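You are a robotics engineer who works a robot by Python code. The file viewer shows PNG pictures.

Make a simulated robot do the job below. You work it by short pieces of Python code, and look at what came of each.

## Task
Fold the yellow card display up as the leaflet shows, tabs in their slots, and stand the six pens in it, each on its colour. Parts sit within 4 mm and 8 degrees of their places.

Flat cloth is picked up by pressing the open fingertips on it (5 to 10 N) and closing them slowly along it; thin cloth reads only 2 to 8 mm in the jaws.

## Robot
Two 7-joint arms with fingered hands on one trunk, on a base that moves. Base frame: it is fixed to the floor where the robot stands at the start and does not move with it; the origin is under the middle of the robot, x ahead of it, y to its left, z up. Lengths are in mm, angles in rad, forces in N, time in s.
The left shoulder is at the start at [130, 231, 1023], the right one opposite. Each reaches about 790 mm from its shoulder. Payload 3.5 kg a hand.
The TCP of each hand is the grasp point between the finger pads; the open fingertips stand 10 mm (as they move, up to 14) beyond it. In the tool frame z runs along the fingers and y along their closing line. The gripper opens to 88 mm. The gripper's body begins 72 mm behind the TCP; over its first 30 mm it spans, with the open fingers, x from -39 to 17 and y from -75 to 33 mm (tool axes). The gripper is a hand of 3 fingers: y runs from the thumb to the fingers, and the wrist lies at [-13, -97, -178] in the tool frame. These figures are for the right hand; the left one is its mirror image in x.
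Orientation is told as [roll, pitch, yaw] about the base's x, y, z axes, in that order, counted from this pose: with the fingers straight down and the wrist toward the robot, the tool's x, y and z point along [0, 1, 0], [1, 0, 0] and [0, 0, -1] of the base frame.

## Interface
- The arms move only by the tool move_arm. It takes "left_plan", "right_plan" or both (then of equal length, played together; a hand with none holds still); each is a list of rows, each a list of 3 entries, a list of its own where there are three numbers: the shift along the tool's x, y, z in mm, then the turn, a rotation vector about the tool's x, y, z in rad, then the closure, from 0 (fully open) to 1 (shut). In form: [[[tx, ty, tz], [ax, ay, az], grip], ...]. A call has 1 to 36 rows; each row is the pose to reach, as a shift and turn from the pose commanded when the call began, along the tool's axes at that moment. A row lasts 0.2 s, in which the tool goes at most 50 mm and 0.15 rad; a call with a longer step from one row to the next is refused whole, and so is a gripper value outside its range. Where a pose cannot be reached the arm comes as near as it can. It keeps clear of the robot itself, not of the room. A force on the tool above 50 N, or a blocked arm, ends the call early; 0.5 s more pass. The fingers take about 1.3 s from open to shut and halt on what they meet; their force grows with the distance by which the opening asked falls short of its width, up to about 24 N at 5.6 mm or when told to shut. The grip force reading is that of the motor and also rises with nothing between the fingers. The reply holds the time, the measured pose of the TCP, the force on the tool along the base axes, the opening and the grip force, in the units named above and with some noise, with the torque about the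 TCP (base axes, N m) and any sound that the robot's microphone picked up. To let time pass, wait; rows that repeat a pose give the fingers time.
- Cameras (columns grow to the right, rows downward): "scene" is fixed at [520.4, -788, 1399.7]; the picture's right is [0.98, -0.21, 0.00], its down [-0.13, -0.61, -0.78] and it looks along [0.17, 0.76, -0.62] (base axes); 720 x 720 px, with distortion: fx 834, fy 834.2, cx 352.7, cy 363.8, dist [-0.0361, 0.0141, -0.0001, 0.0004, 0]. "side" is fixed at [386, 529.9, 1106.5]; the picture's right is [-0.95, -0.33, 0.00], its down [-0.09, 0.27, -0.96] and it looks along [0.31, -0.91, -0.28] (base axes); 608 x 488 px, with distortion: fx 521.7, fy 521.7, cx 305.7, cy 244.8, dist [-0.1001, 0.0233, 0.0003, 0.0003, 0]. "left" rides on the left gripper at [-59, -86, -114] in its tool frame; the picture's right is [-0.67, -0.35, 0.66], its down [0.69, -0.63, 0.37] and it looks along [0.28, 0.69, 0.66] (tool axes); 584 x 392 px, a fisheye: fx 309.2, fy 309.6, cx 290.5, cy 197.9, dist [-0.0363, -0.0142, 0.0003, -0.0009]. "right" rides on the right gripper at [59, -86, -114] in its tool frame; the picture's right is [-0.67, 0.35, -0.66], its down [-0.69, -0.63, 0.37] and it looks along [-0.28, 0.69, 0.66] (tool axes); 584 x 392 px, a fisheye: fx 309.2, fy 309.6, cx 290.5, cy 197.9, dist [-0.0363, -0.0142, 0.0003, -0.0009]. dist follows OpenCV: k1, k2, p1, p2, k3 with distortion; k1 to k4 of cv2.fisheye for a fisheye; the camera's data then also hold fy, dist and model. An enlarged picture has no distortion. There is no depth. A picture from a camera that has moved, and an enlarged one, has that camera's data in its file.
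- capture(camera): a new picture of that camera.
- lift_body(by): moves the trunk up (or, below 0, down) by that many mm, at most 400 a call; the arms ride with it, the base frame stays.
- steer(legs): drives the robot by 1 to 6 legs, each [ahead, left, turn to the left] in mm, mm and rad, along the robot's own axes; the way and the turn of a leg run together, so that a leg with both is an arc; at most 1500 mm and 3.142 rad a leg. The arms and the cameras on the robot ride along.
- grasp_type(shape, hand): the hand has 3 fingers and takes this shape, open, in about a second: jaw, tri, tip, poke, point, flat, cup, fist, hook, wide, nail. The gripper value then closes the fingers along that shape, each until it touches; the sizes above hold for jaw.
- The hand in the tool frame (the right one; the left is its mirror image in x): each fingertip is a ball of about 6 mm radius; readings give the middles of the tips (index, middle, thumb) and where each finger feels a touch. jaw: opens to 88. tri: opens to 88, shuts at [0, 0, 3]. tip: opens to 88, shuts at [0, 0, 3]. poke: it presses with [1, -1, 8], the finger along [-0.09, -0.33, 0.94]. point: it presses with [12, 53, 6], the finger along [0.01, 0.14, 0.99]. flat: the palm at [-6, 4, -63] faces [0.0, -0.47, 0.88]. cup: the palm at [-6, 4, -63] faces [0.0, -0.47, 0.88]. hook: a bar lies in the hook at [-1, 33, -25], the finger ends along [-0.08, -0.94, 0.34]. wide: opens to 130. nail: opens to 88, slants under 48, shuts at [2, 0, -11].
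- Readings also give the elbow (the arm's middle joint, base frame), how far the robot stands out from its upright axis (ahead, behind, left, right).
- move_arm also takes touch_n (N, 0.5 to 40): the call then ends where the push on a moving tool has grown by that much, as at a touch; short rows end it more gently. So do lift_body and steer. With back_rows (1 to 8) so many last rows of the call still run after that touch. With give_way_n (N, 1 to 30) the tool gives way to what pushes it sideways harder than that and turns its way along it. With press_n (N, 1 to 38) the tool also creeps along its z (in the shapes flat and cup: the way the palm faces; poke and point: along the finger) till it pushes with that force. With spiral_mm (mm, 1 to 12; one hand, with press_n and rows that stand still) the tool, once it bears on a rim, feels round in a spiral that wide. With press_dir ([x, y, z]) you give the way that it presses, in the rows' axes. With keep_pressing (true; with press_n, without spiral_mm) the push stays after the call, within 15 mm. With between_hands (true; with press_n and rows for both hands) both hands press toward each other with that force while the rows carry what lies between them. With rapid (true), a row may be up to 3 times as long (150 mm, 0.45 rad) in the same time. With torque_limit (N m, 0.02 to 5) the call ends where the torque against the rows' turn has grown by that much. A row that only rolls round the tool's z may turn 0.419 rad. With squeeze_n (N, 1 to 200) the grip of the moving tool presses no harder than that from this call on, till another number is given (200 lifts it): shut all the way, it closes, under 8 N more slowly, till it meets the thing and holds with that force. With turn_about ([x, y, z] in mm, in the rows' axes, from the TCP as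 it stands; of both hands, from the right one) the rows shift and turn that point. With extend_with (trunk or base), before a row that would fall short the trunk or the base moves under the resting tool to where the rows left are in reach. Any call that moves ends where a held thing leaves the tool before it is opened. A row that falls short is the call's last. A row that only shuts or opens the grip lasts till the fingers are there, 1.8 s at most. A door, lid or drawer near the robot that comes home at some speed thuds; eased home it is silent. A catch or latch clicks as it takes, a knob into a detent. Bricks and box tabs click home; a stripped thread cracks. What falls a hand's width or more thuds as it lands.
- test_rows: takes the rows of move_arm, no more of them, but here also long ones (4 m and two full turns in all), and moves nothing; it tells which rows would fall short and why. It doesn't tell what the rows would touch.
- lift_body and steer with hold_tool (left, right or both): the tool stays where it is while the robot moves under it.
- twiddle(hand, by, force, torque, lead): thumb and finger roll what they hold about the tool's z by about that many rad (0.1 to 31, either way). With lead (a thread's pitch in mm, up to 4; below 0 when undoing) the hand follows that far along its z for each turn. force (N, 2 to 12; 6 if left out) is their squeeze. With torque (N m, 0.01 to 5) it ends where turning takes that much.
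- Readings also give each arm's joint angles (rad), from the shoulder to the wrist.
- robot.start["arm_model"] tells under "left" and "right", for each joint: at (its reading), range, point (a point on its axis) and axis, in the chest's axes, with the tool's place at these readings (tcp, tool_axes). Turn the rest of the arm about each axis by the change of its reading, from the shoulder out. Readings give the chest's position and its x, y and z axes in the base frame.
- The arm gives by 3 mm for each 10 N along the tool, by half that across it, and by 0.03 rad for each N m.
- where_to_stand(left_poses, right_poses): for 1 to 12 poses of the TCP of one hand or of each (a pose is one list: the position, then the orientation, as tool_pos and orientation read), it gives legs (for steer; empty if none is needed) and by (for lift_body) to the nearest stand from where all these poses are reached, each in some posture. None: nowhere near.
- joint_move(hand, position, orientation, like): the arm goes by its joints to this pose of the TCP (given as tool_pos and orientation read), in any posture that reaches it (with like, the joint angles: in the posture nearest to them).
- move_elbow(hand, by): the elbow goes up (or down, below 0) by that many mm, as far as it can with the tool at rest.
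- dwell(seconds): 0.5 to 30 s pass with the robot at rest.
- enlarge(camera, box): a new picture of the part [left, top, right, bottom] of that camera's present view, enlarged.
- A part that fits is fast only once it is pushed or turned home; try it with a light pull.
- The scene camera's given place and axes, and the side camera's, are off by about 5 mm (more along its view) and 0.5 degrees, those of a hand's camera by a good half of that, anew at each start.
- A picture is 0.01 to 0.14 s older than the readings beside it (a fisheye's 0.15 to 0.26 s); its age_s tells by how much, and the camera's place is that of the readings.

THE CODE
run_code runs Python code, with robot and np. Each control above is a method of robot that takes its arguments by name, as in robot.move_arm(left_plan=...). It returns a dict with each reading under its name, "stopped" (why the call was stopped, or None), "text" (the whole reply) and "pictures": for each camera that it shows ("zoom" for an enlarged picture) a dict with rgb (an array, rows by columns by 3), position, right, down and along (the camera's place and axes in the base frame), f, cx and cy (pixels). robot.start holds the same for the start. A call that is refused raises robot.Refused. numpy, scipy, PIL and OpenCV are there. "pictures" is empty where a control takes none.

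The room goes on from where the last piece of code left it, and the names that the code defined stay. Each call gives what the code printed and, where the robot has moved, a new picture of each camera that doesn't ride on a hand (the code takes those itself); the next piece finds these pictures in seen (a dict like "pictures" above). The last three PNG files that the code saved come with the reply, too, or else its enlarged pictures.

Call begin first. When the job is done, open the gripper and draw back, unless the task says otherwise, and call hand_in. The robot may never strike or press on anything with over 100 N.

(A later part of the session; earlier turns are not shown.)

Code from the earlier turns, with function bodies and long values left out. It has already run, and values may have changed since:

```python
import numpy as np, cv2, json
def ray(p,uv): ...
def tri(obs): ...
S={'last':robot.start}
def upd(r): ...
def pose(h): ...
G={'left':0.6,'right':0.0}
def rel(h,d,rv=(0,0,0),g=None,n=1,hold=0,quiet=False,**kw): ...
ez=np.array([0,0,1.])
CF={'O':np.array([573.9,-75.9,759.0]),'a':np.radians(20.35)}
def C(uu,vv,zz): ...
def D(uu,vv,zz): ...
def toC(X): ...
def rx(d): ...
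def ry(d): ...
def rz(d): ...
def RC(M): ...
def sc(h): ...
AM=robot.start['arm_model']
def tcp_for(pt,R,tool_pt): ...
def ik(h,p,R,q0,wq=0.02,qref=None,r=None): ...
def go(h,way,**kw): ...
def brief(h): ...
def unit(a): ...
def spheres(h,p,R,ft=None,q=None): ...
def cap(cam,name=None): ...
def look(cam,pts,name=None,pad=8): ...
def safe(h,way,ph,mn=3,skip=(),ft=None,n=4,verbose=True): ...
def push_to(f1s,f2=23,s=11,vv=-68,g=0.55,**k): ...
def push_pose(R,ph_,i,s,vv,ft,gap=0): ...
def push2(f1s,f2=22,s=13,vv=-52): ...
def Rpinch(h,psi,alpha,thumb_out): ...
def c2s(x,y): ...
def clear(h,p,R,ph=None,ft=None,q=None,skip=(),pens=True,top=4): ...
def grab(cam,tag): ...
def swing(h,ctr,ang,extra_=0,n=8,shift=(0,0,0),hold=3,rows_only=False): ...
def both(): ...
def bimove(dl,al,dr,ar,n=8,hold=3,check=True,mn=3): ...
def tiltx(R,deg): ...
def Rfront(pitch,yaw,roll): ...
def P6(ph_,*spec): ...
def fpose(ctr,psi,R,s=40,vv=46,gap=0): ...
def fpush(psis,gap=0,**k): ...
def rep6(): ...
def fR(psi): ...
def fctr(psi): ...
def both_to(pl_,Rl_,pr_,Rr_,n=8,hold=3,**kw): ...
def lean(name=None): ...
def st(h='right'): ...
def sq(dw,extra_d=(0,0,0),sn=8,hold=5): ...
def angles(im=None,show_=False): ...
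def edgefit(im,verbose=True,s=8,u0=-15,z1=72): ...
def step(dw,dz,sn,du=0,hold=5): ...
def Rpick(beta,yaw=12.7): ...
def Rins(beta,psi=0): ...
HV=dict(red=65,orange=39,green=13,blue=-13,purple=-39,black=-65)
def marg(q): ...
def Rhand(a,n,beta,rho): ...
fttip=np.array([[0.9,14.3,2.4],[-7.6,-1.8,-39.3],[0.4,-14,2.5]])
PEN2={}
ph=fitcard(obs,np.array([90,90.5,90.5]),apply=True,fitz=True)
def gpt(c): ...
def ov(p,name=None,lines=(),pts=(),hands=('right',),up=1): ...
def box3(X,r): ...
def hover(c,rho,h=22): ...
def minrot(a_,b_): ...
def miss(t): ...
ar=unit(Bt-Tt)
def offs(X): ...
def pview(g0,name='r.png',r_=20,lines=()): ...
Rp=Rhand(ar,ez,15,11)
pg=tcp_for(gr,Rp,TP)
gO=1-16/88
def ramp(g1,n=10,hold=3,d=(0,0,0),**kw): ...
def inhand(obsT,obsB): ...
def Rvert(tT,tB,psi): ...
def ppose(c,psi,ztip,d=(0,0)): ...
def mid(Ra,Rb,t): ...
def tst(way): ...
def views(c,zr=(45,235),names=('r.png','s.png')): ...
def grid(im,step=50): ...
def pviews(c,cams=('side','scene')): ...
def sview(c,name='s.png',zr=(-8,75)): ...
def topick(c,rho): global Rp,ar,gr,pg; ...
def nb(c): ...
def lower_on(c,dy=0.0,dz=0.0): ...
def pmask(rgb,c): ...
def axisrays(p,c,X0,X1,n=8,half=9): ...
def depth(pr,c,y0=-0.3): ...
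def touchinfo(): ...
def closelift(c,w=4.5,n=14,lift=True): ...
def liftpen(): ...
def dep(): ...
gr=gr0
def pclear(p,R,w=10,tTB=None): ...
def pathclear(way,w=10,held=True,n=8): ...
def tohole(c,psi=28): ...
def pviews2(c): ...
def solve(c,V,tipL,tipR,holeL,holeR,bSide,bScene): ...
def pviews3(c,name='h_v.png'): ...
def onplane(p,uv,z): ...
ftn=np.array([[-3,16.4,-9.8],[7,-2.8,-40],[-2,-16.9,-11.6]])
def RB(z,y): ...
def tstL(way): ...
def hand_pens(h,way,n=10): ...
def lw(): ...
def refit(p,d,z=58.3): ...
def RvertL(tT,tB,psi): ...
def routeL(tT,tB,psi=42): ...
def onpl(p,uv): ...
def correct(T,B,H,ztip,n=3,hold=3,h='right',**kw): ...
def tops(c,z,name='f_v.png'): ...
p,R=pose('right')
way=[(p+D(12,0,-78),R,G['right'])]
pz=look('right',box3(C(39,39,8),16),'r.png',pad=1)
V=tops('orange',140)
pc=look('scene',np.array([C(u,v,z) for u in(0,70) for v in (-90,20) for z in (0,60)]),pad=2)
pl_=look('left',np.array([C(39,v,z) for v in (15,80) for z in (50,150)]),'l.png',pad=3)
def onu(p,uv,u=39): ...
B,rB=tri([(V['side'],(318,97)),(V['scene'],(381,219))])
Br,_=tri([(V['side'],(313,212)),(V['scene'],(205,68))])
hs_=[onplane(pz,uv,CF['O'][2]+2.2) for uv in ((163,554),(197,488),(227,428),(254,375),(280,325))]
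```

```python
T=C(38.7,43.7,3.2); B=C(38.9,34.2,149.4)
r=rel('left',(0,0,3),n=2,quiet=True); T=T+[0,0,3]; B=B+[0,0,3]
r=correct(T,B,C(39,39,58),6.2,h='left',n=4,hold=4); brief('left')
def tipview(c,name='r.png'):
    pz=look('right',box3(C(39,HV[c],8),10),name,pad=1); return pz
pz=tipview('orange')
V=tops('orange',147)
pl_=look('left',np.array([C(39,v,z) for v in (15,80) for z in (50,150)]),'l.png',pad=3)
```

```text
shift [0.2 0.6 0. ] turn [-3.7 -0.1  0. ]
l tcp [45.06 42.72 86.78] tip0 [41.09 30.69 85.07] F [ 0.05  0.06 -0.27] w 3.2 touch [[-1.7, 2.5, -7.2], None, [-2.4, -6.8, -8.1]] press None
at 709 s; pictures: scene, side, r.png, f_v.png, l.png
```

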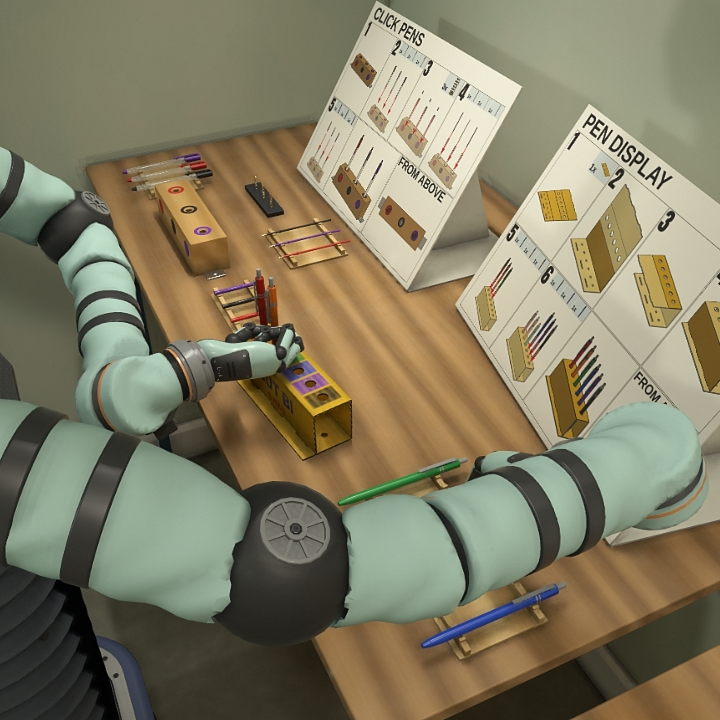

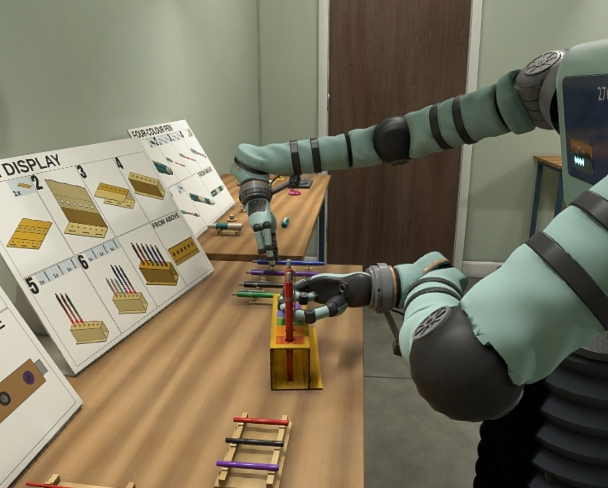

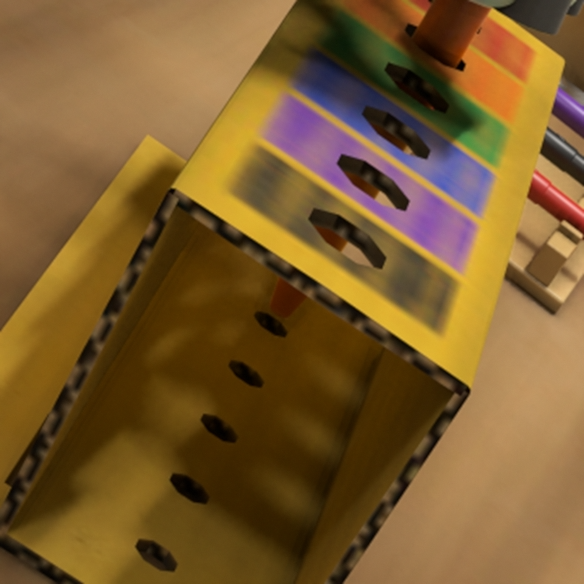

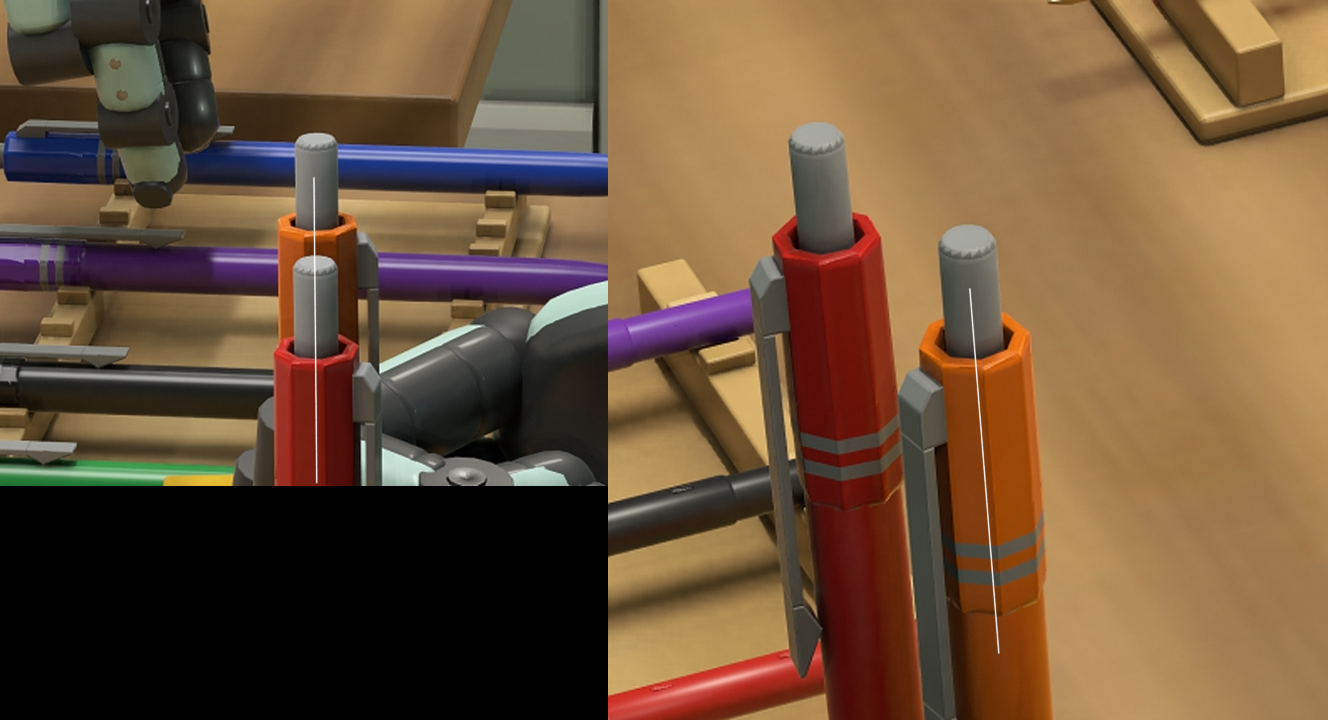

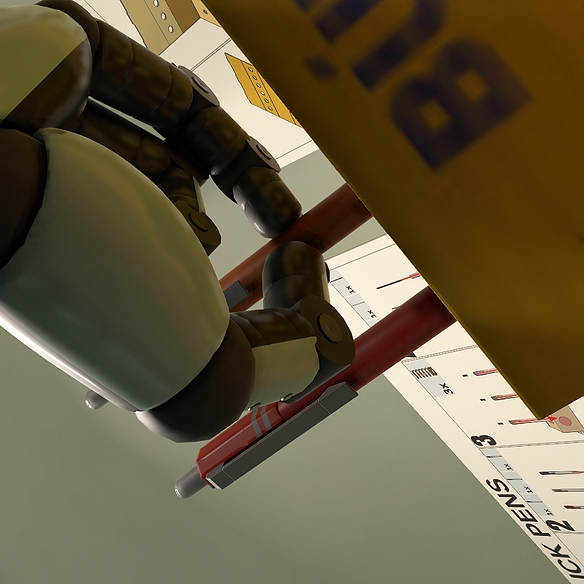

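```python
r=rel('left',D(0,-0.3,-6),n=6,hold=3,touch_n=1.2,quiet=True); brief('left')
pz=tipview('orange'); V=tops('orange',147)
```

```text
> stopped in row 8 (left hand): the force on the tool changed by as much as was asked; the commanded pose now lies on the row's line, as far along as the tool got
l tcp [44.81 43.46 80.38] tip0 [40.83 31.43 78.67] F [-0.43  0.3   2.42] w 3.2 touch [[-2.1, 1.5, -6.8], None, [-1.9, -6.9, -7.5]] press None
at 711 s; pictures: scene, side, r.png, f_v.png
```

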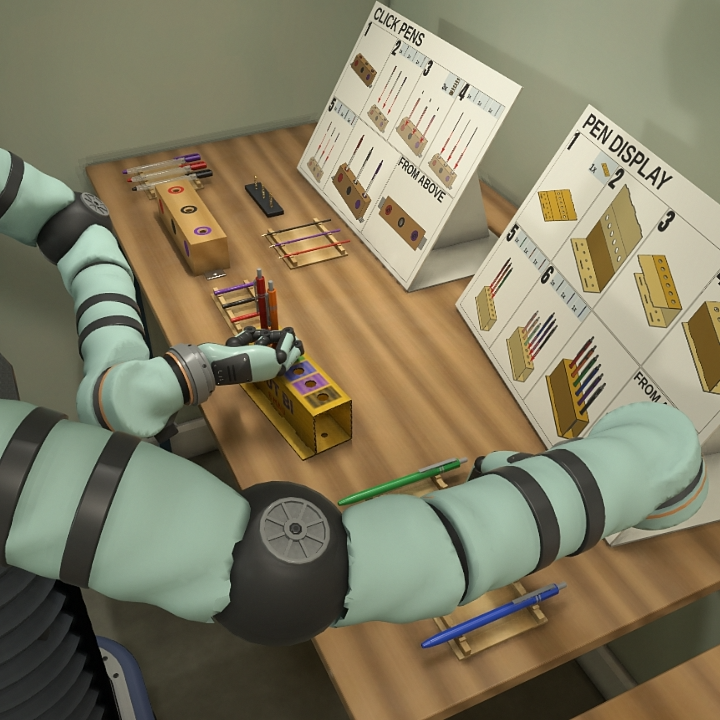

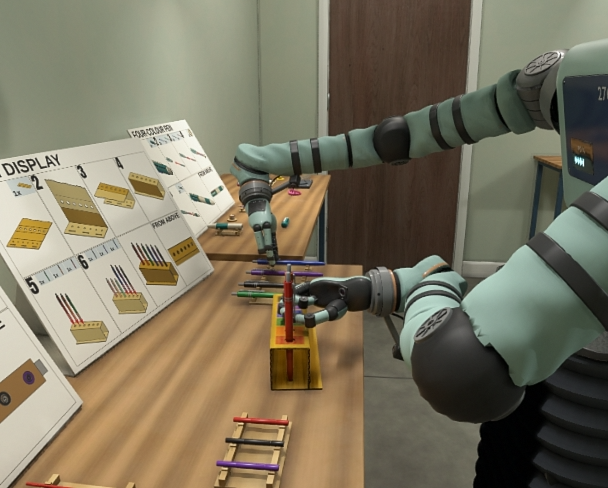

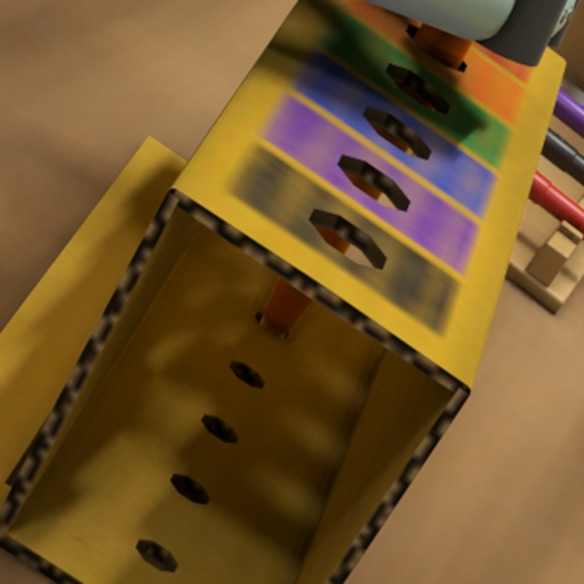

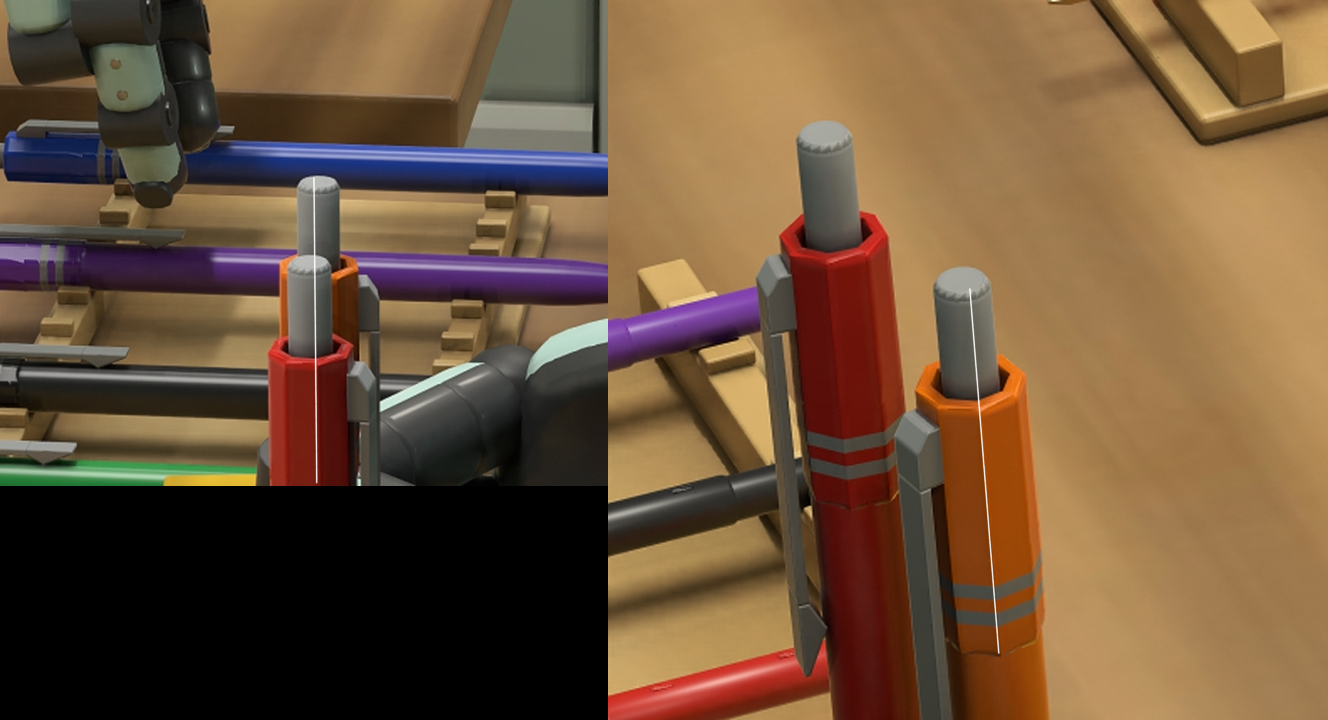

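```python
r=rel('left',(0,0,0.7),n=1,quiet=True)
r=rel('left',(0,0,0),g=1-16/88,n=12,hold=3,quiet=True); brief('left')
p,R=pose('left')
r=rel('left',-R[:,2]*36+np.array([0,0,8]),n=6,hold=1,touch_n=2,quiet=True); brief('left')
PLACED=['red','orange']
camL=np.array([-59,-86,-114.]); rt,dn,al_=np.array([-0.67,-0.35,0.66]),np.array([0.69,-0.63,0.37]),np.array([0.28,0.69,0.66])
rng_=np.random.default_rng(0); cands=[]
ql=np.array(S['last']['left_joint angles'])
for k in range(3000):
    cpos=np.array([rng_.uniform(-150,-60),rng_.uniform(130,220),rng_.uniform(120,220)])
    R=RC(rz(rng_.uniform(-130,20))@ry(rng_.uniform(-60,40))@rx(rng_.uniform(-40,40))); p=C(*cpos)-R@camL
    okv=True
    for X in (C(39,13,55),C(39,-65,55),C(39,13,225),C(39,-65,225)):
        d=R.T@(X-C(*cpos)); x,y,z=d@rt,d@dn,d@al_; th=np.arctan2(np.hypot(x,y),z); uv=np.array([290,198])+309*th*np.array([x,y])/np.hypot(x,y)
        if not(40<uv[0]<545 and 20<uv[1]<372) or (uv[0]<375 and uv[1]>120): okv=False
    if not okv: continue
    sp=spheres('left',p,R,ftn)
    if max(X[0]+r_ for n,X,r_ in sp)>5 or min(X[1]-r_ for n,X,r_ in sp)<95: continue
    if clear('left',p,R,ph,ft=ftn)[0][1]<25: continue
    cands.append((p,R,cpos))
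print(len(cands)); best=[]
for p,R,cpos in cands[:40]:
    q,e,ea,pts_=ik('left',p,R,np.array([1.0,0.9,-1.0,2.1,1.0,-1.5,0.8]))
    rgl=np.array(AM['left']['range']); m=np.minimum(q-rgl[:,0],rgl[:,1]-q).min()
    if e<1: best.append((round(m,2),p,R,cpos,q,toC(pts_[3])))
best.sort(key=lambda x:-x[0])
for b in best[:5]: print(b[0],toC(b[1]).round(0),b[3].round(0),b[4].round(2),b[5].round(0))
```

```text
l tcp [45.59 43.27 81.98] tip0 [47.54 26.37 82.24] F [ 0.06  0.01 -0.15] w 16.1 touch None press None
l tcp [17.6  19.26 93.08] tip0 [19.48  2.35 93.39] F [-0.81 -0.45 -0.6 ] w 16.1 touch None press None
0
at 717 s; pictures: scene, side
```

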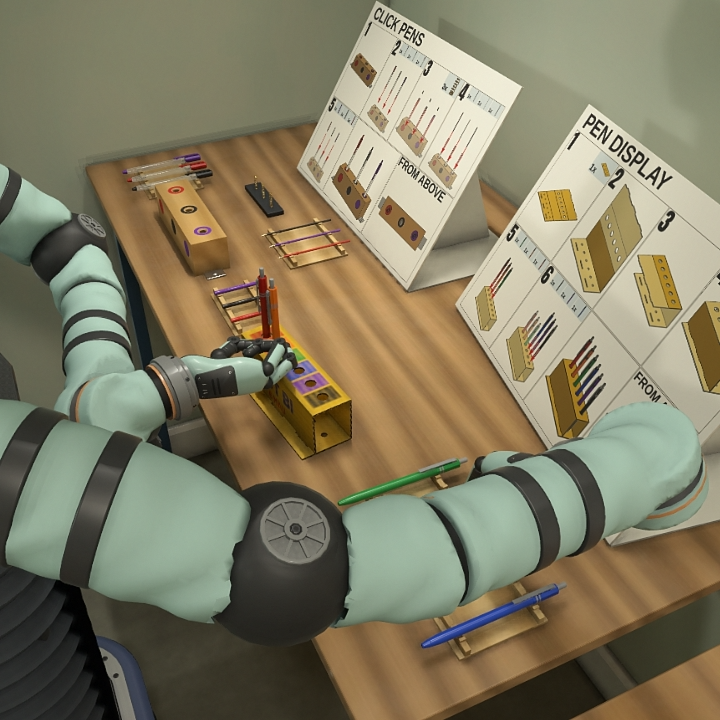

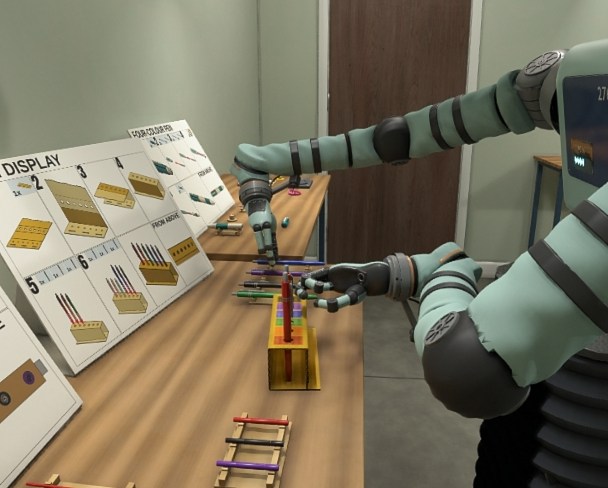

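```python
cands=[]
for k in range(6000):
    cpos=np.array([rng_.uniform(-140,-40),rng_.uniform(100,220),rng_.uniform(150,300)])
    R=RC(rz(rng_.uniform(-130,20))@ry(rng_.uniform(-30,60))@rx(rng_.uniform(-50,40))); p=C(*cpos)-R@camL
    okv=True
    for X in (C(39,13,55),C(39,-65,55),C(39,13,160),C(39,-65,160)):
        d=R.T@(X-C(*cpos)); x,y,z=d@rt,d@dn,d@al_; th=np.arctan2(np.hypot(x,y),z); uv=np.array([290,198])+309*th*np.array([x,y])/np.hypot(x,y)
        if not(60<uv[0]<530 and 15<uv[1]<372) or (uv[0]<375 and uv[1]>125): okv=False
    if not okv: continue
    sp=spheres('left',p,R,ftn)
    if any((X[0]+r_>10 and X[2]+r_>120+0.3*(X[1]-65)) or X[1]-r_<95 for n,X,r_ in sp): continue
    if clear('left',p,R,ph,ft=ftn)[0][1]<25: continue
    cands.append((p,R,cpos))
print(len(cands)); best=[]
for p,R,cpos in cands[:50]:
    q,e,ea,pts_=ik('left',p,R,np.array([1.0,0.9,-1.0,2.1,1.0,-1.5,0.8]))
    rgl=np.array(AM['left']['range']); m=np.minimum(q-rgl[:,0],rgl[:,1]-q).min()
    if e<1: best.append((round(m,2),p,R,cpos,q,toC(pts_[3])))
best.sort(key=lambda x:-x[0])
for b in best[:8]: print(b[0],toC(b[1]).round(0),b[3].round(0),b[4].round(2),b[5].round(0))
```

```text
23
0.38 [ 31. 152.  64.] [-68. 207. 169.] [ 0.13  0.75 -0.29  2.14  0.98 -0.75  1.06] [-287.  486.  124.]
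0.38 [ 37. 157.  85.] [-86. 217. 156.] [ 0.05  0.71 -0.26  2.13  0.91 -0.44  0.74] [-312.  483.  118.]
0.32 [ 29. 149.  85.] [-99. 200. 155.] [ 0.    0.59 -0.23  2.19  0.77 -0.53  0.79] [-333.  457.   98.]
0.26 [ 11. 166.  69.] [-83. 208. 185.] [ 0.1   0.8  -0.26  2.25  0.96 -0.94  1.22] [-291.  498.  135.]
0.24 [ -0. 166.  66.] [-100.  211.  175.] [ 0.05  0.78 -0.25  2.27  0.92 -0.86  1.1 ] [-309.  498.  131.]
0.21 [ -2. 136.  70.] [-119.  177.  161.] [ 0.04  0.65 -0.32  2.3   0.65 -0.83  1.05] [-319.  468.  106.]
0.18 [-16. 152.  77.] [-134.  204.  161.] [ 0.07  0.88 -0.35  2.33  0.78 -0.71  0.84] [-299.  515.  150.]
0.16 [-23. 175. 113.] [-114.  218.  230.] [ 0.92  1.26 -0.85  2.35  1.52 -1.29  0.54] [-134.  518.  303.]
at 717 s; pictures: none, as the robot has not moved
```

```python
pP,RP=best[5][1],best[5][2]
p,R=pose('left'); g=G['left']
way=[(p+D(-15,0,40),R,g),(C(-5,40,215),R,g),(C(5,150,200),mid(R,RP,0.7),g),(pP+[0,0,50],RP,g),(pP,RP,g)]
ok=safe('left',way,ph,ft=ftn); hp=hand_pens('left',way); t=tstL(way); print(hp,t)
if ok and hp[0]>8 and 'short' not in t:
    go('left',way,hold=3,quiet=True); sc('left')
    cap('left','l.png')
    pa=look('scene',np.array([C(u,v,z) for u in(0,70) for v in (-90,90) for z in (0,150)]),'a.png')
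```

```text
ik error 9.176392936286044 [ 0.35 -0.35 -0.41  2.46 -0.04 -1.97  0.19]
(np.float64(29.7), 'indextip', 'orange') left hand would fall short: row 7, 8, 9, 10, 11, 12, 13 (row 7: joint 4 at its end (1 is at the shoulder); short by 6.0 mm and 0.087 rad; another posture of the arm reaches the last pose; with extend_with the robot looks for a place from which the rows are in
at 717 s; pictures: scene, side
```

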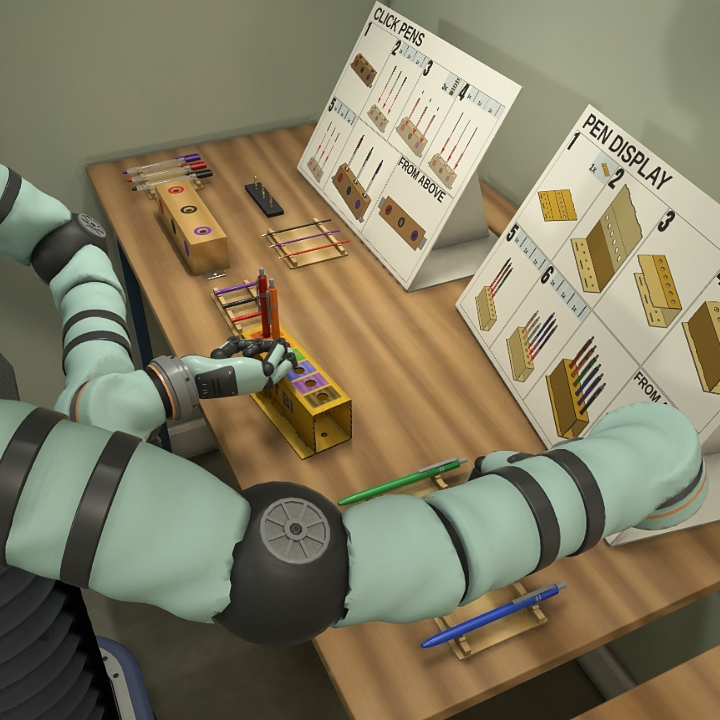

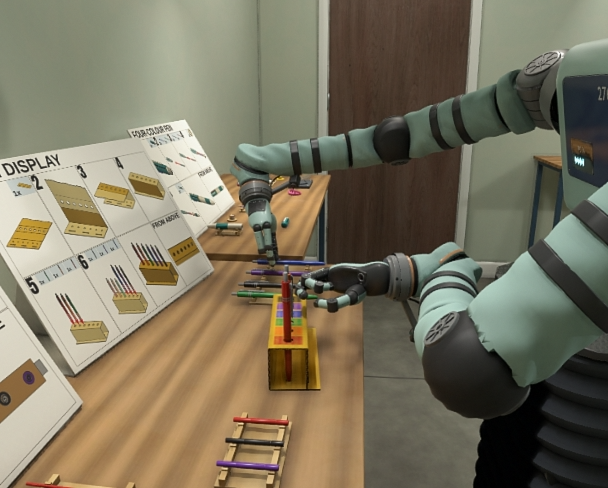

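```python
for mids in ([(C(10,15,205),R),(C(60,90,225),mid(R,RP,0.5)),(C(50,170,170),RP)],[(C(10,15,205),R),(C(70,90,230),mid(R,RP,0.6)),(C(70,190,150),RP)]):
    way=[(p+D(-8,-3,40),R,g)]+[(a_,b_,g) for a_,b_ in mids]+[(pP+D(15,15,15),RP,g),(pP,RP,g)]
    ok=safe('left',way,ph,ft=ftn); hp=hand_pens('left',way); t=tstL(way); print(hp,t)
    if ok and hp[0]>8 and 'short' not in t:
        go('left',way,hold=3,quiet=True); sc('left')
        cap('left','l.png')
        pa=look('scene',np.array([C(u,v,z) for u in(0,70) for v in (-90,90) for z in (0,150)]),'a.png'); break
```

```text
worst ('index/p2', 36.0) q [-0.05  0.15 -0.05  2.3   0.95 -1.17  0.53]
(np.float64(29.7), 'indextip', 'orange') every row is in reach
left tcp [ -0.37 137.03  68.78] tips [[10.5, 140.0, 81.6], [-8.2, 168.5, 93.4], [-17.4, 144.8, 73.0]] F [-0.32  0.51 -0.3 ] q [-0.058, 0.204, -0.072, 2.306, 0.929, -1.115, 0.565] elb [-373.7   358.84   61.88]
at 723 s; pictures: scene, side, l.png, a.png
```

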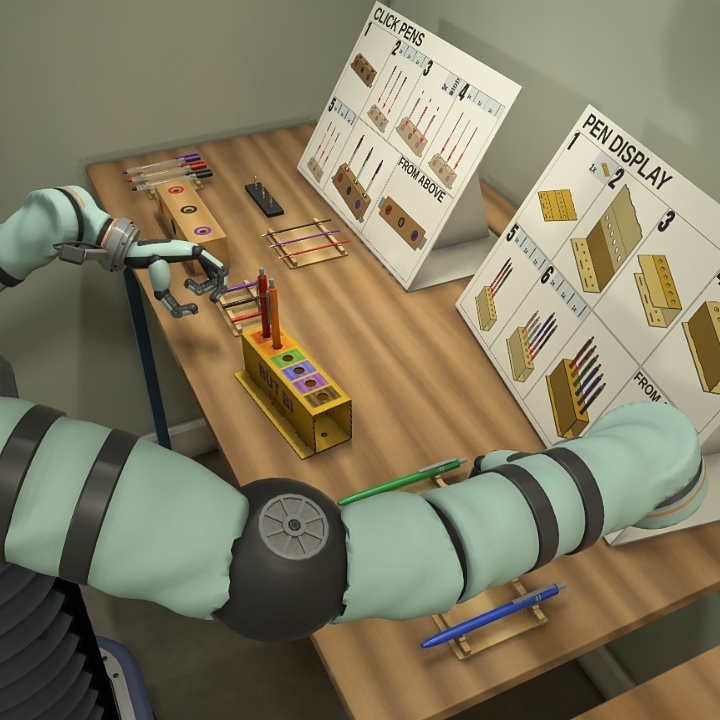

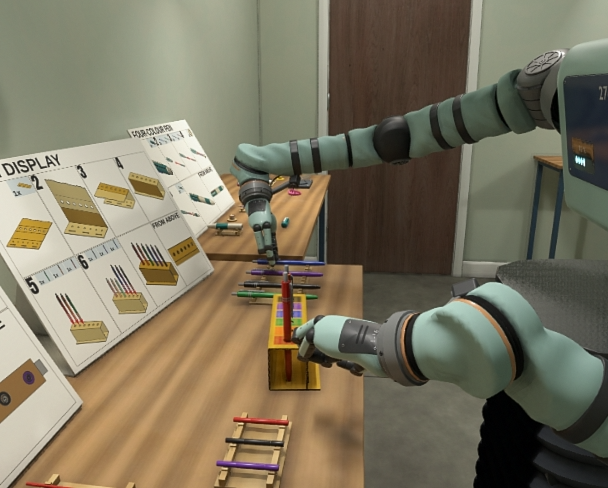

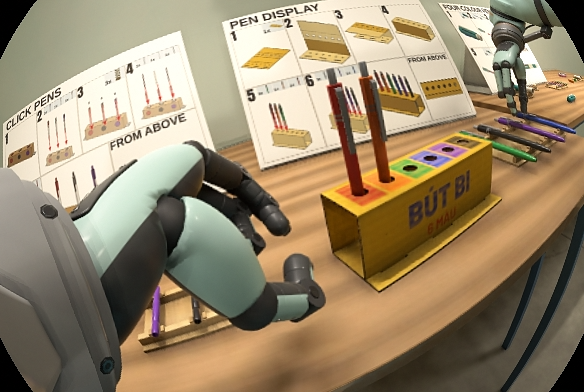

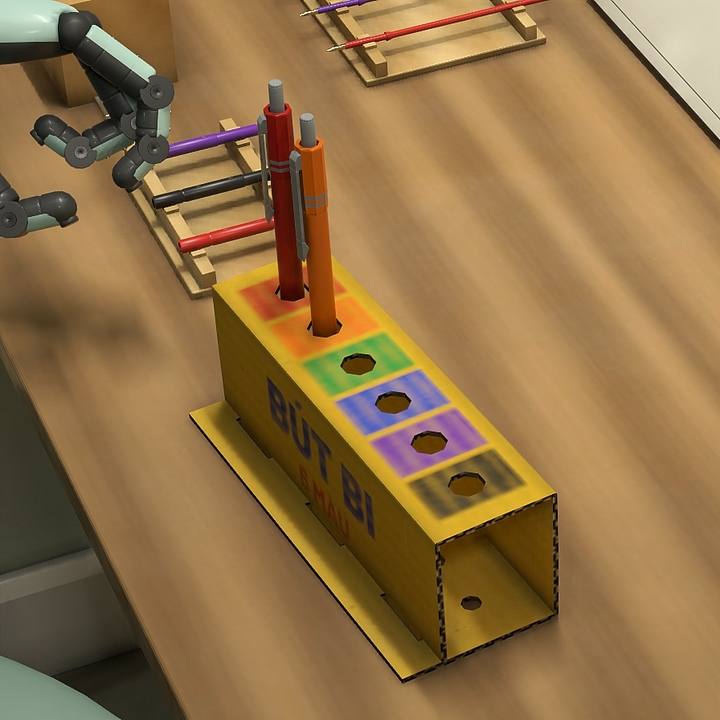

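```python
refit(pa,dict(green=(358,364),blue=(393,402),purple=(429,442),black=(467,484)))
LEFT=['green','blue','purple','black']
def topick(c,rho,first=True):
    global gr,ar,pg,Rp
    gr,ar=gpt(c); gr=gr-ar*2.0; Rp=Rhand(ar,ez,15,rho); pg=tcp_for(gr,Rp,[0.5,-0.5,3.6]); g=1-22/88
    p,R=pose('right')
    way=([(C(50,-210,150),mid(R,Rp,0.5),g)] if first else [(p+[0,0,30],R,g)])+[(pg+[0,0,60],Rp,g),(pg+[0,0,23],Rp,g)]
    ok=safe('right',way[:2],ph,ft=fttip,n=5); t=tst(way+[(pg,Rp,g)]); hp=hand_pens('right',way); print(t,hp)
    if not ok or 'short' in t or hp[0]<8: return False
    go('right',way,hold=1,quiet=True); r=rel('right',(0,0,0),g=gO,hold=3,quiet=True); sc('right'); return True
def lower_on(c,want=(0.5,-0.5,3.6)):
    p,R=pose('right'); d=R@(R.T@(gr-p)-np.array(want))
    r=rel('right',np.r_[d[:2],0],n=1,quiet=True)
    r=rel('right',(0,0,d[2]),n=6,hold=4,touch_n=1.5,quiet=True); brief('right'); print('pen in tool',offs(gr),r['right_fingertips'][0],r['right_fingertips'][2])
    pr=pview(gr,lines=nb(c),r_=22); depth(pr,c)
    ps=look('side',box3(gr+[0,0,10],35)); ov(ps,'s.png',lines=[PEN2[c]]); return pr
if topick('green',17,first=False): pr=lower_on('green')
```

```text
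shift [1.1 1.7] turn -0.72 res [0.3 0.1 0.2 0. ]
worst ('thumbtip/pens', 18.0) q [ 1.07  0.76 -0.74  1.02  2.63 -1.78 -0.71]
every row is in reach (np.float64(196.4), 'indextip', 'orange')
right tcp [  71.9  -183.06   42.18] tips [[73.2, -169.4, 42.6], [87.1, -198.8, 77.5], [69.9, -196.6, 35.6]] F [ 0.1   0.17 -0.05] q [1.028, 0.709, -0.71, 0.956, 2.573, -1.772, -0.778] elb [-173.14 -352.69  223.68]
r tcp [  73.44 -182.34   22.88] tip0 [  74.3  -167.8    24.24] F [-0.28 -0.09  0.09] w 17.0 touch None press None
pen in tool [ 0.9 -0.9  5.8] [0.3, 14.3, 3.1] [-0.4, -15.0, 2.3]
n 8 w 8.3 pen depth z=5.9 if centred (dz/dy 1.53)
at 729 s; pictures: scene, side, r.png, s.png
```

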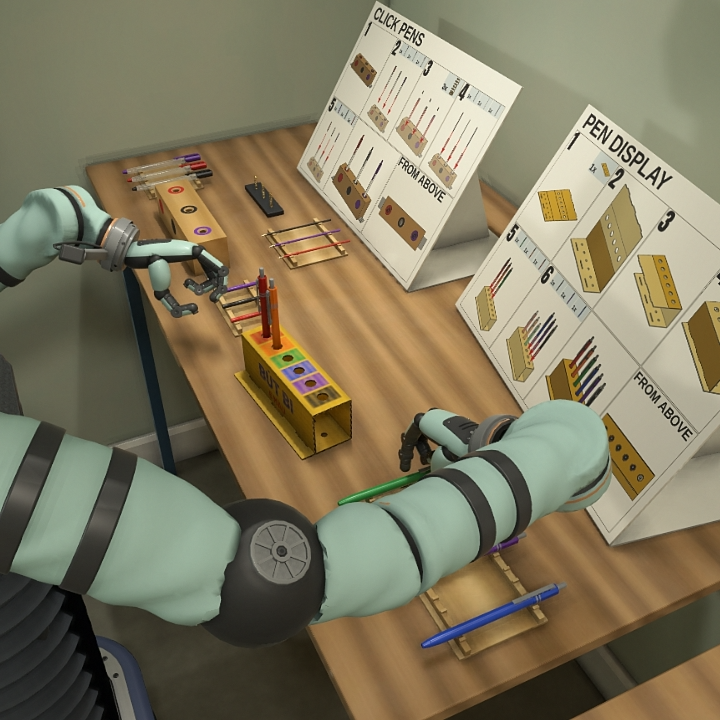

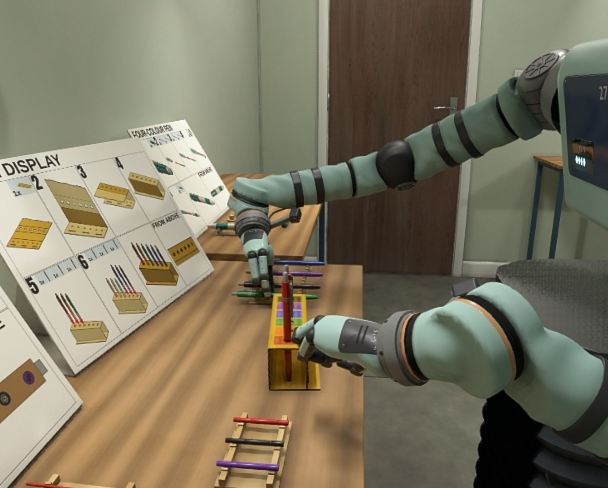

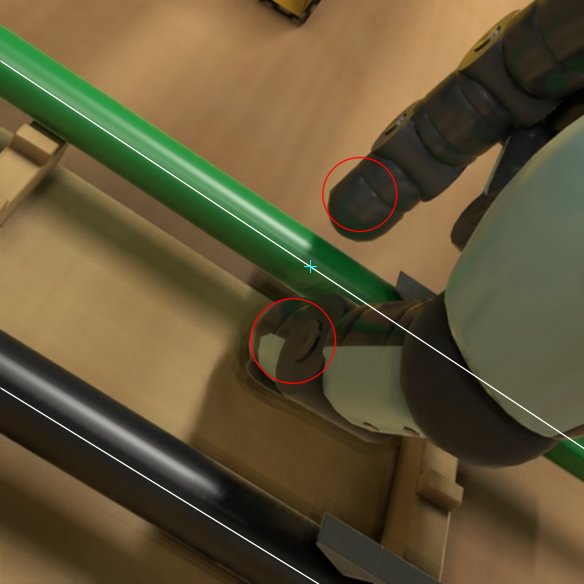

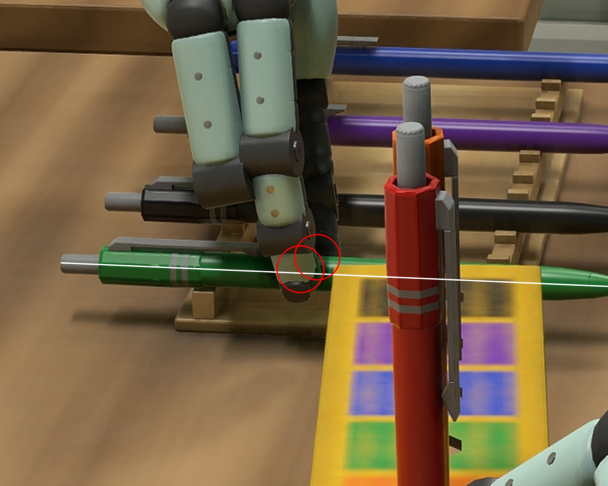

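```python
def tmean(n=4):
    T_=[]
    for i in range(n):
        upd(robot.dwell(seconds=0.5)); t=touchinfo()
        if t and t[0] and t[2]: T_.append([t[0],t[2]])
    if not T_: print('no touch',touchinfo()); return None
    m=np.mean(T_,0); f=S['last']['right_fingertips']
    print('touch mean',m.round(1).tolist(),'z %.2f sep %.1f'%(m[:,2].mean(),m[0,1]-m[1,1]),'balls',f[0],f[2],'w',S['last']['right_grip_width'],'gf',S['last']['right_grasp_force']); return m
def deeper(c,dz,dy=0):
    p,R=pose('right'); r=rel('right',R[:,2]*dz+R[:,1]*dy,n=2,hold=4,touch_n=1.5,quiet=True); print('pen in tool',offs(gr)); return depth(pview(gr,lines=nb(c),r_=22),c)
def close(c):
    r=ramp(1-4.5/88,n=16,hold=3,squeeze_n=3); m=tmean()
    pr=pview(gr,lines=nb(c),r_=22)
    if m is not None: depth(pr,c,y0=m[:,1].mean())
    return m
z=deeper('green',2.3)
m=close('green')
```

```text
pen in tool [ 0.7 -2.6  3.8]
n 8 w 8.3 pen depth z=6.8 if centred (dz/dy 1.51)
t 734.8 gf 2.9 r tcp [  73.08 -180.09   21.58] tip0 [  72.77 -169.9    21.83] F [ 0.04 -0.08 -0.04] w 10.6 touch [[-0.5, 5.0, 3.6], None, [-0.1, -4.8, 1.4]] press None
    [0.9, 9.7, 3.0] [0.3, -10.2, 1.9]
touch mean [[0.2, 5.0, 3.0], [0.2, -5.0, 2.2]] z 2.62 sep 10.0 balls [0.9, 9.7, 3.0] [0.3, -10.2, 1.9] w 10.6 gf 2.6
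n 8 w 8.3 pen depth z=5.5 if centred (dz/dy 1.49)
at 737 s; pictures: scene, side, r.png
```

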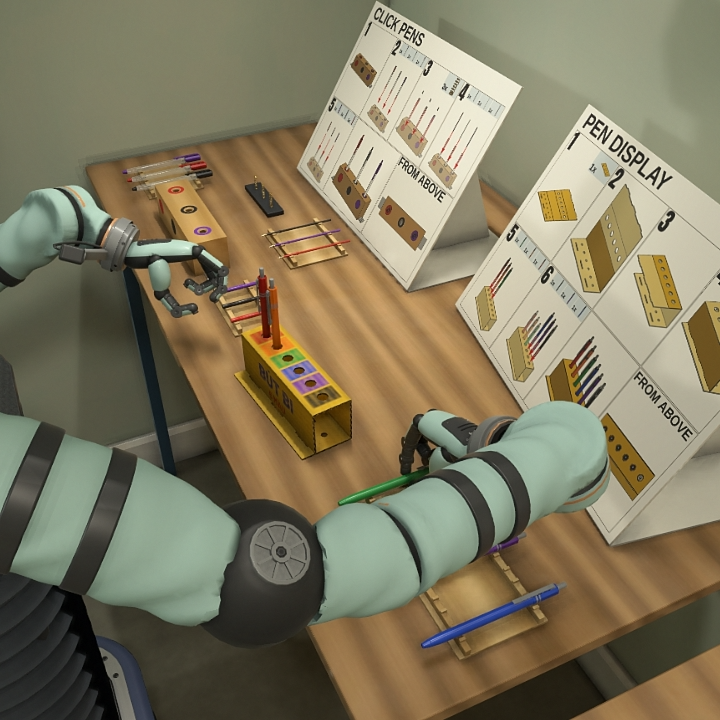

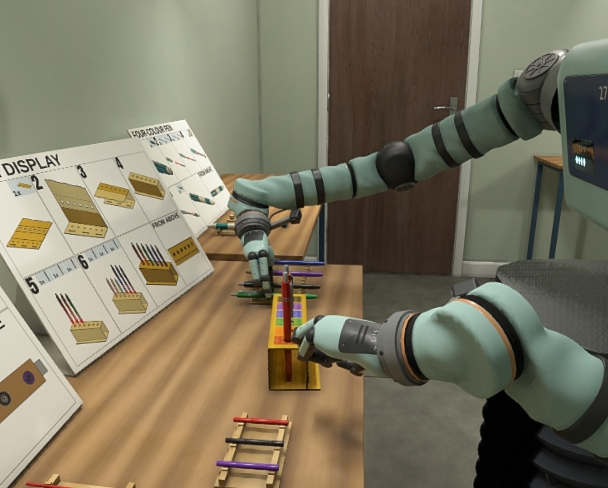

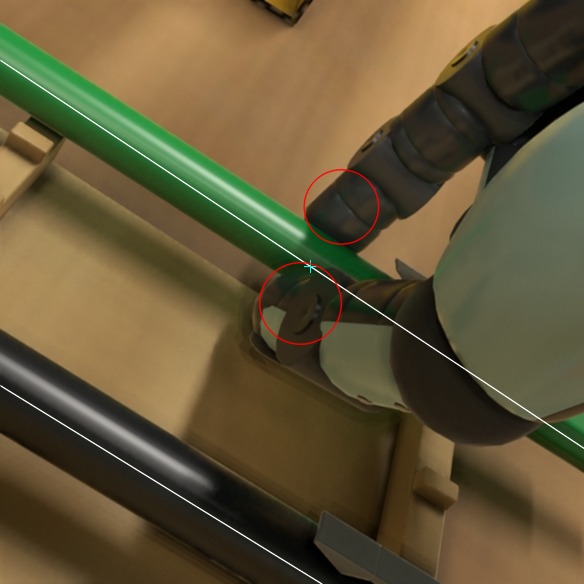

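```python
out=liftpen(); m=tmean()
```

```text
r tcp [  72.87 -180.97   54.48] tip0 [  72.57 -170.78   54.74] F [ 0.25  0.1  -0.09] w 10.6 touch [[-0.2, 5.4, 3.1], None, [0.0, -5.5, 2.2]] press None
3.3
pred [[ 77. 128.]
 [547. 443.]] [[565. 257.]
 [ 43. 237.]]
touch mean [[-0.1, 4.9, 2.9], [0.1, -5.0, 2.3]] z 2.61 sep 9.9 balls [0.9, 9.7, 3.0] [0.3, -10.2, 1.9] w 10.6 gf 3.1
at 742 s; pictures: scene, side, r.png, s.png
```

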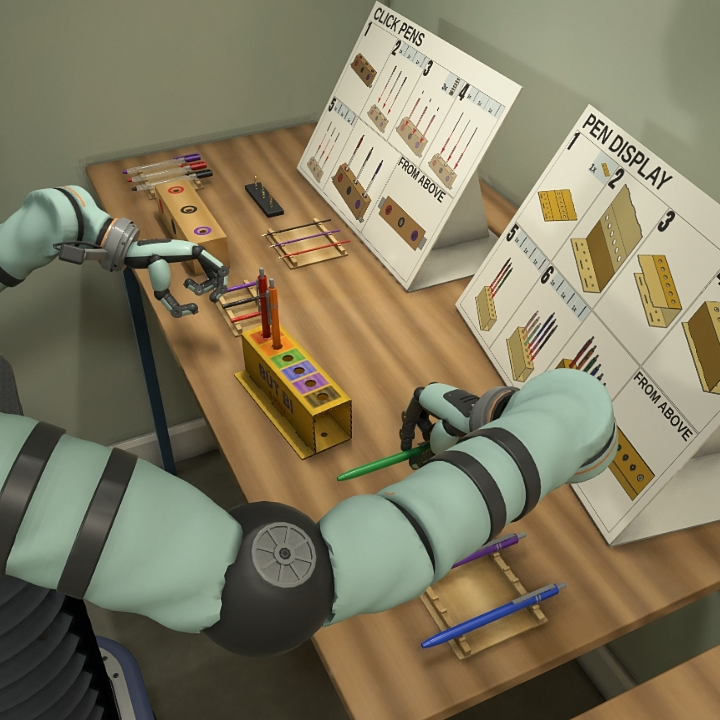

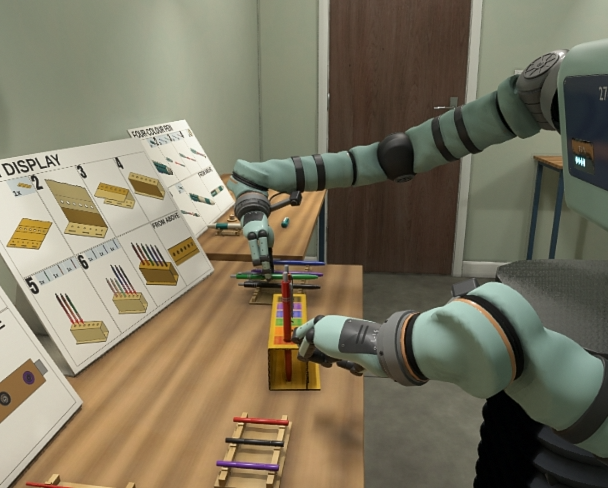

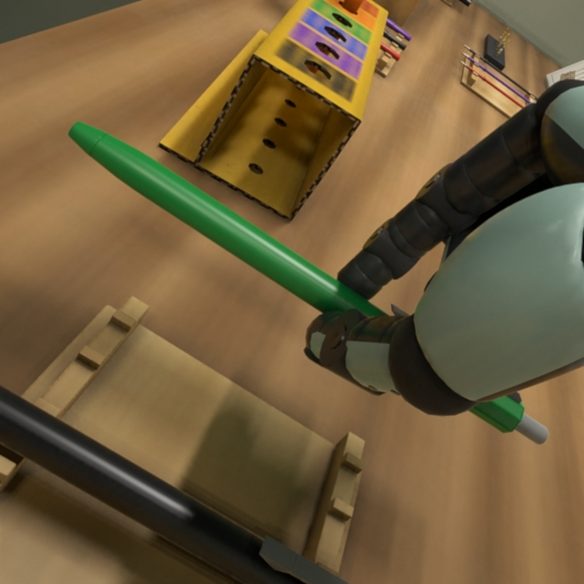

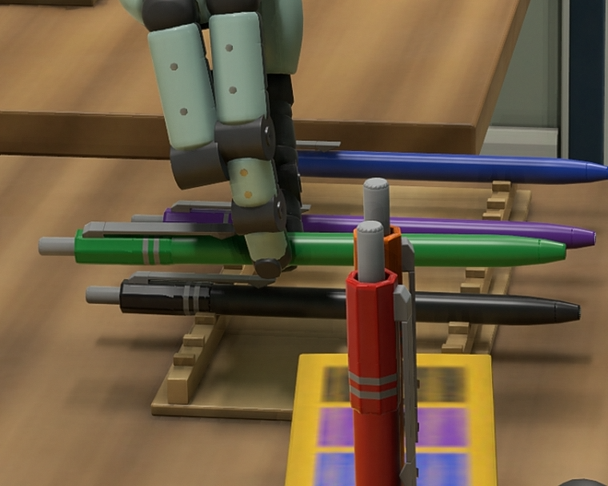

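```python
pr,ps=out
tT,tB=inhand([(pr,(73,131)),(ps,(565,251))],[(pr,(543,437)),(ps,(39,246))])
def recentre(tT,tB,m):
    at=unit(tB-tT); gm=m.mean(0); s=(tT-gm)@at; return gm+at*s,gm+at*(s+146.2)
tT,tB=recentre(tT,tB,m); print(tT,tB)
for psi in (18,22): print(psi,pclear(*ppose('green',psi,0)),pclear(*ppose('green',psi,0),w=15),pclear(*ppose('green',psi,30)))
def tohole(c,psi=22):
    p,R=pose('right'); g=G['right']; pI,RI=ppose(c,psi,78)
    way=[(p+[0,0,70],R,g),(C(40,min(-110,HV[c]-70),172),RI,g),(pI+D(0,-25,4),RI,g),(pI,RI,g)]
    ok=safe('right',way,ph,ft=fttip,n=6); t=tst(way+[(pI-[0,0,78],RI,g)]); pc=pathclear(way); print(t,pc,'down:',pathclear(way+[(pI-[0,0,78],RI,g)]))
    print('bottom',clear('right',pI-[0,0,78],RI,ph,ft=fttip))
    if not ok or 'short' in t or pc[0]<3: return False
    go('right',way,vmax=28,wmax=0.11,hold=4,quiet=True); sc('right'); brief('right')
    p,R=pose('right'); print('descent safe',safe('right',[(p-[0,0,78],R)],ph,ft=fttip)); return True
if tohole('green'): V=pviews2('green')
```

```text
tip [77.7 -2.4 21.9] [0.2, 0.2] btn [-64.4   2.9 -12.3] [0.0, 0.0] len 146.2 axis [-0.97  0.04 -0.23]
[77.77 -3.   21.35] [-64.27   2.34 -12.86]
18 (np.float64(4.1), 'orange', 'body', [1.0, 15.0, -1.0]) (np.float64(2.4), 'orange', 'body', [1.0, 15.0, 1.0]) (np.float64(3.0), 'orange', 'clip', [2.0, 20.0, -6.0])
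22 (np.float64(4.9), 'orange', 'body', [1.0, 13.0, 1.0]) (np.float64(3.2), 'orange', 'body', [0.0, 14.0, 2.0]) (np.float64(4.5), 'orange', 'clip', [1.0, 18.0, -4.0])
worst ('thumbtip/pens', 28.0) q [ 0.43  0.3  -0.38  2.07  1.34 -1.01 -1.65]
every row is in reach (np.float64(11.7), 'orange', 'button', [1.0, 13.0, 1.0]) down: (np.float64(4.5), 'orange', 'clip', [1.0, 18.0, -4.0])
bottom [('thumbtip/p2', 15.0), ('indextip/p2', 15.0), ('index/p2', 16.0), ('index/p3', 16.0)]
right tcp [ 36.16  12.29 159.68] tips [[35.1, 22.4, 158.5], [-1.4, -6.4, 176.9], [41.5, 3.5, 158.5]] F [-0.19  0.04 -0.06] q [0.447, 0.353, -0.417, 2.094, 1.316, -0.953, -1.616] elb [-302.   -283.45   80.58]
r tcp [ 36.16  12.29 159.68] tip0 [ 35.09  22.36 158.49] F [-0.19  0.04 -0.06] w 10.6 touch [[0.0, 5.2, 3.3], None, [-0.1, -3.9, 1.3]] press None
worst ('thumbtip/p2', 16.0) q [ 0.35  0.33 -0.46  1.9   1.45 -0.81 -2.01]
descent safe True
hand pics (584, 584, 3) pred tip [282. 209.] [415. 358.]
fixed pics (720, 608, 3) pred btn [311. 161.] [355. 274.]
at 747 s; pictures: scene, side, h_v.png, f_v.png
```

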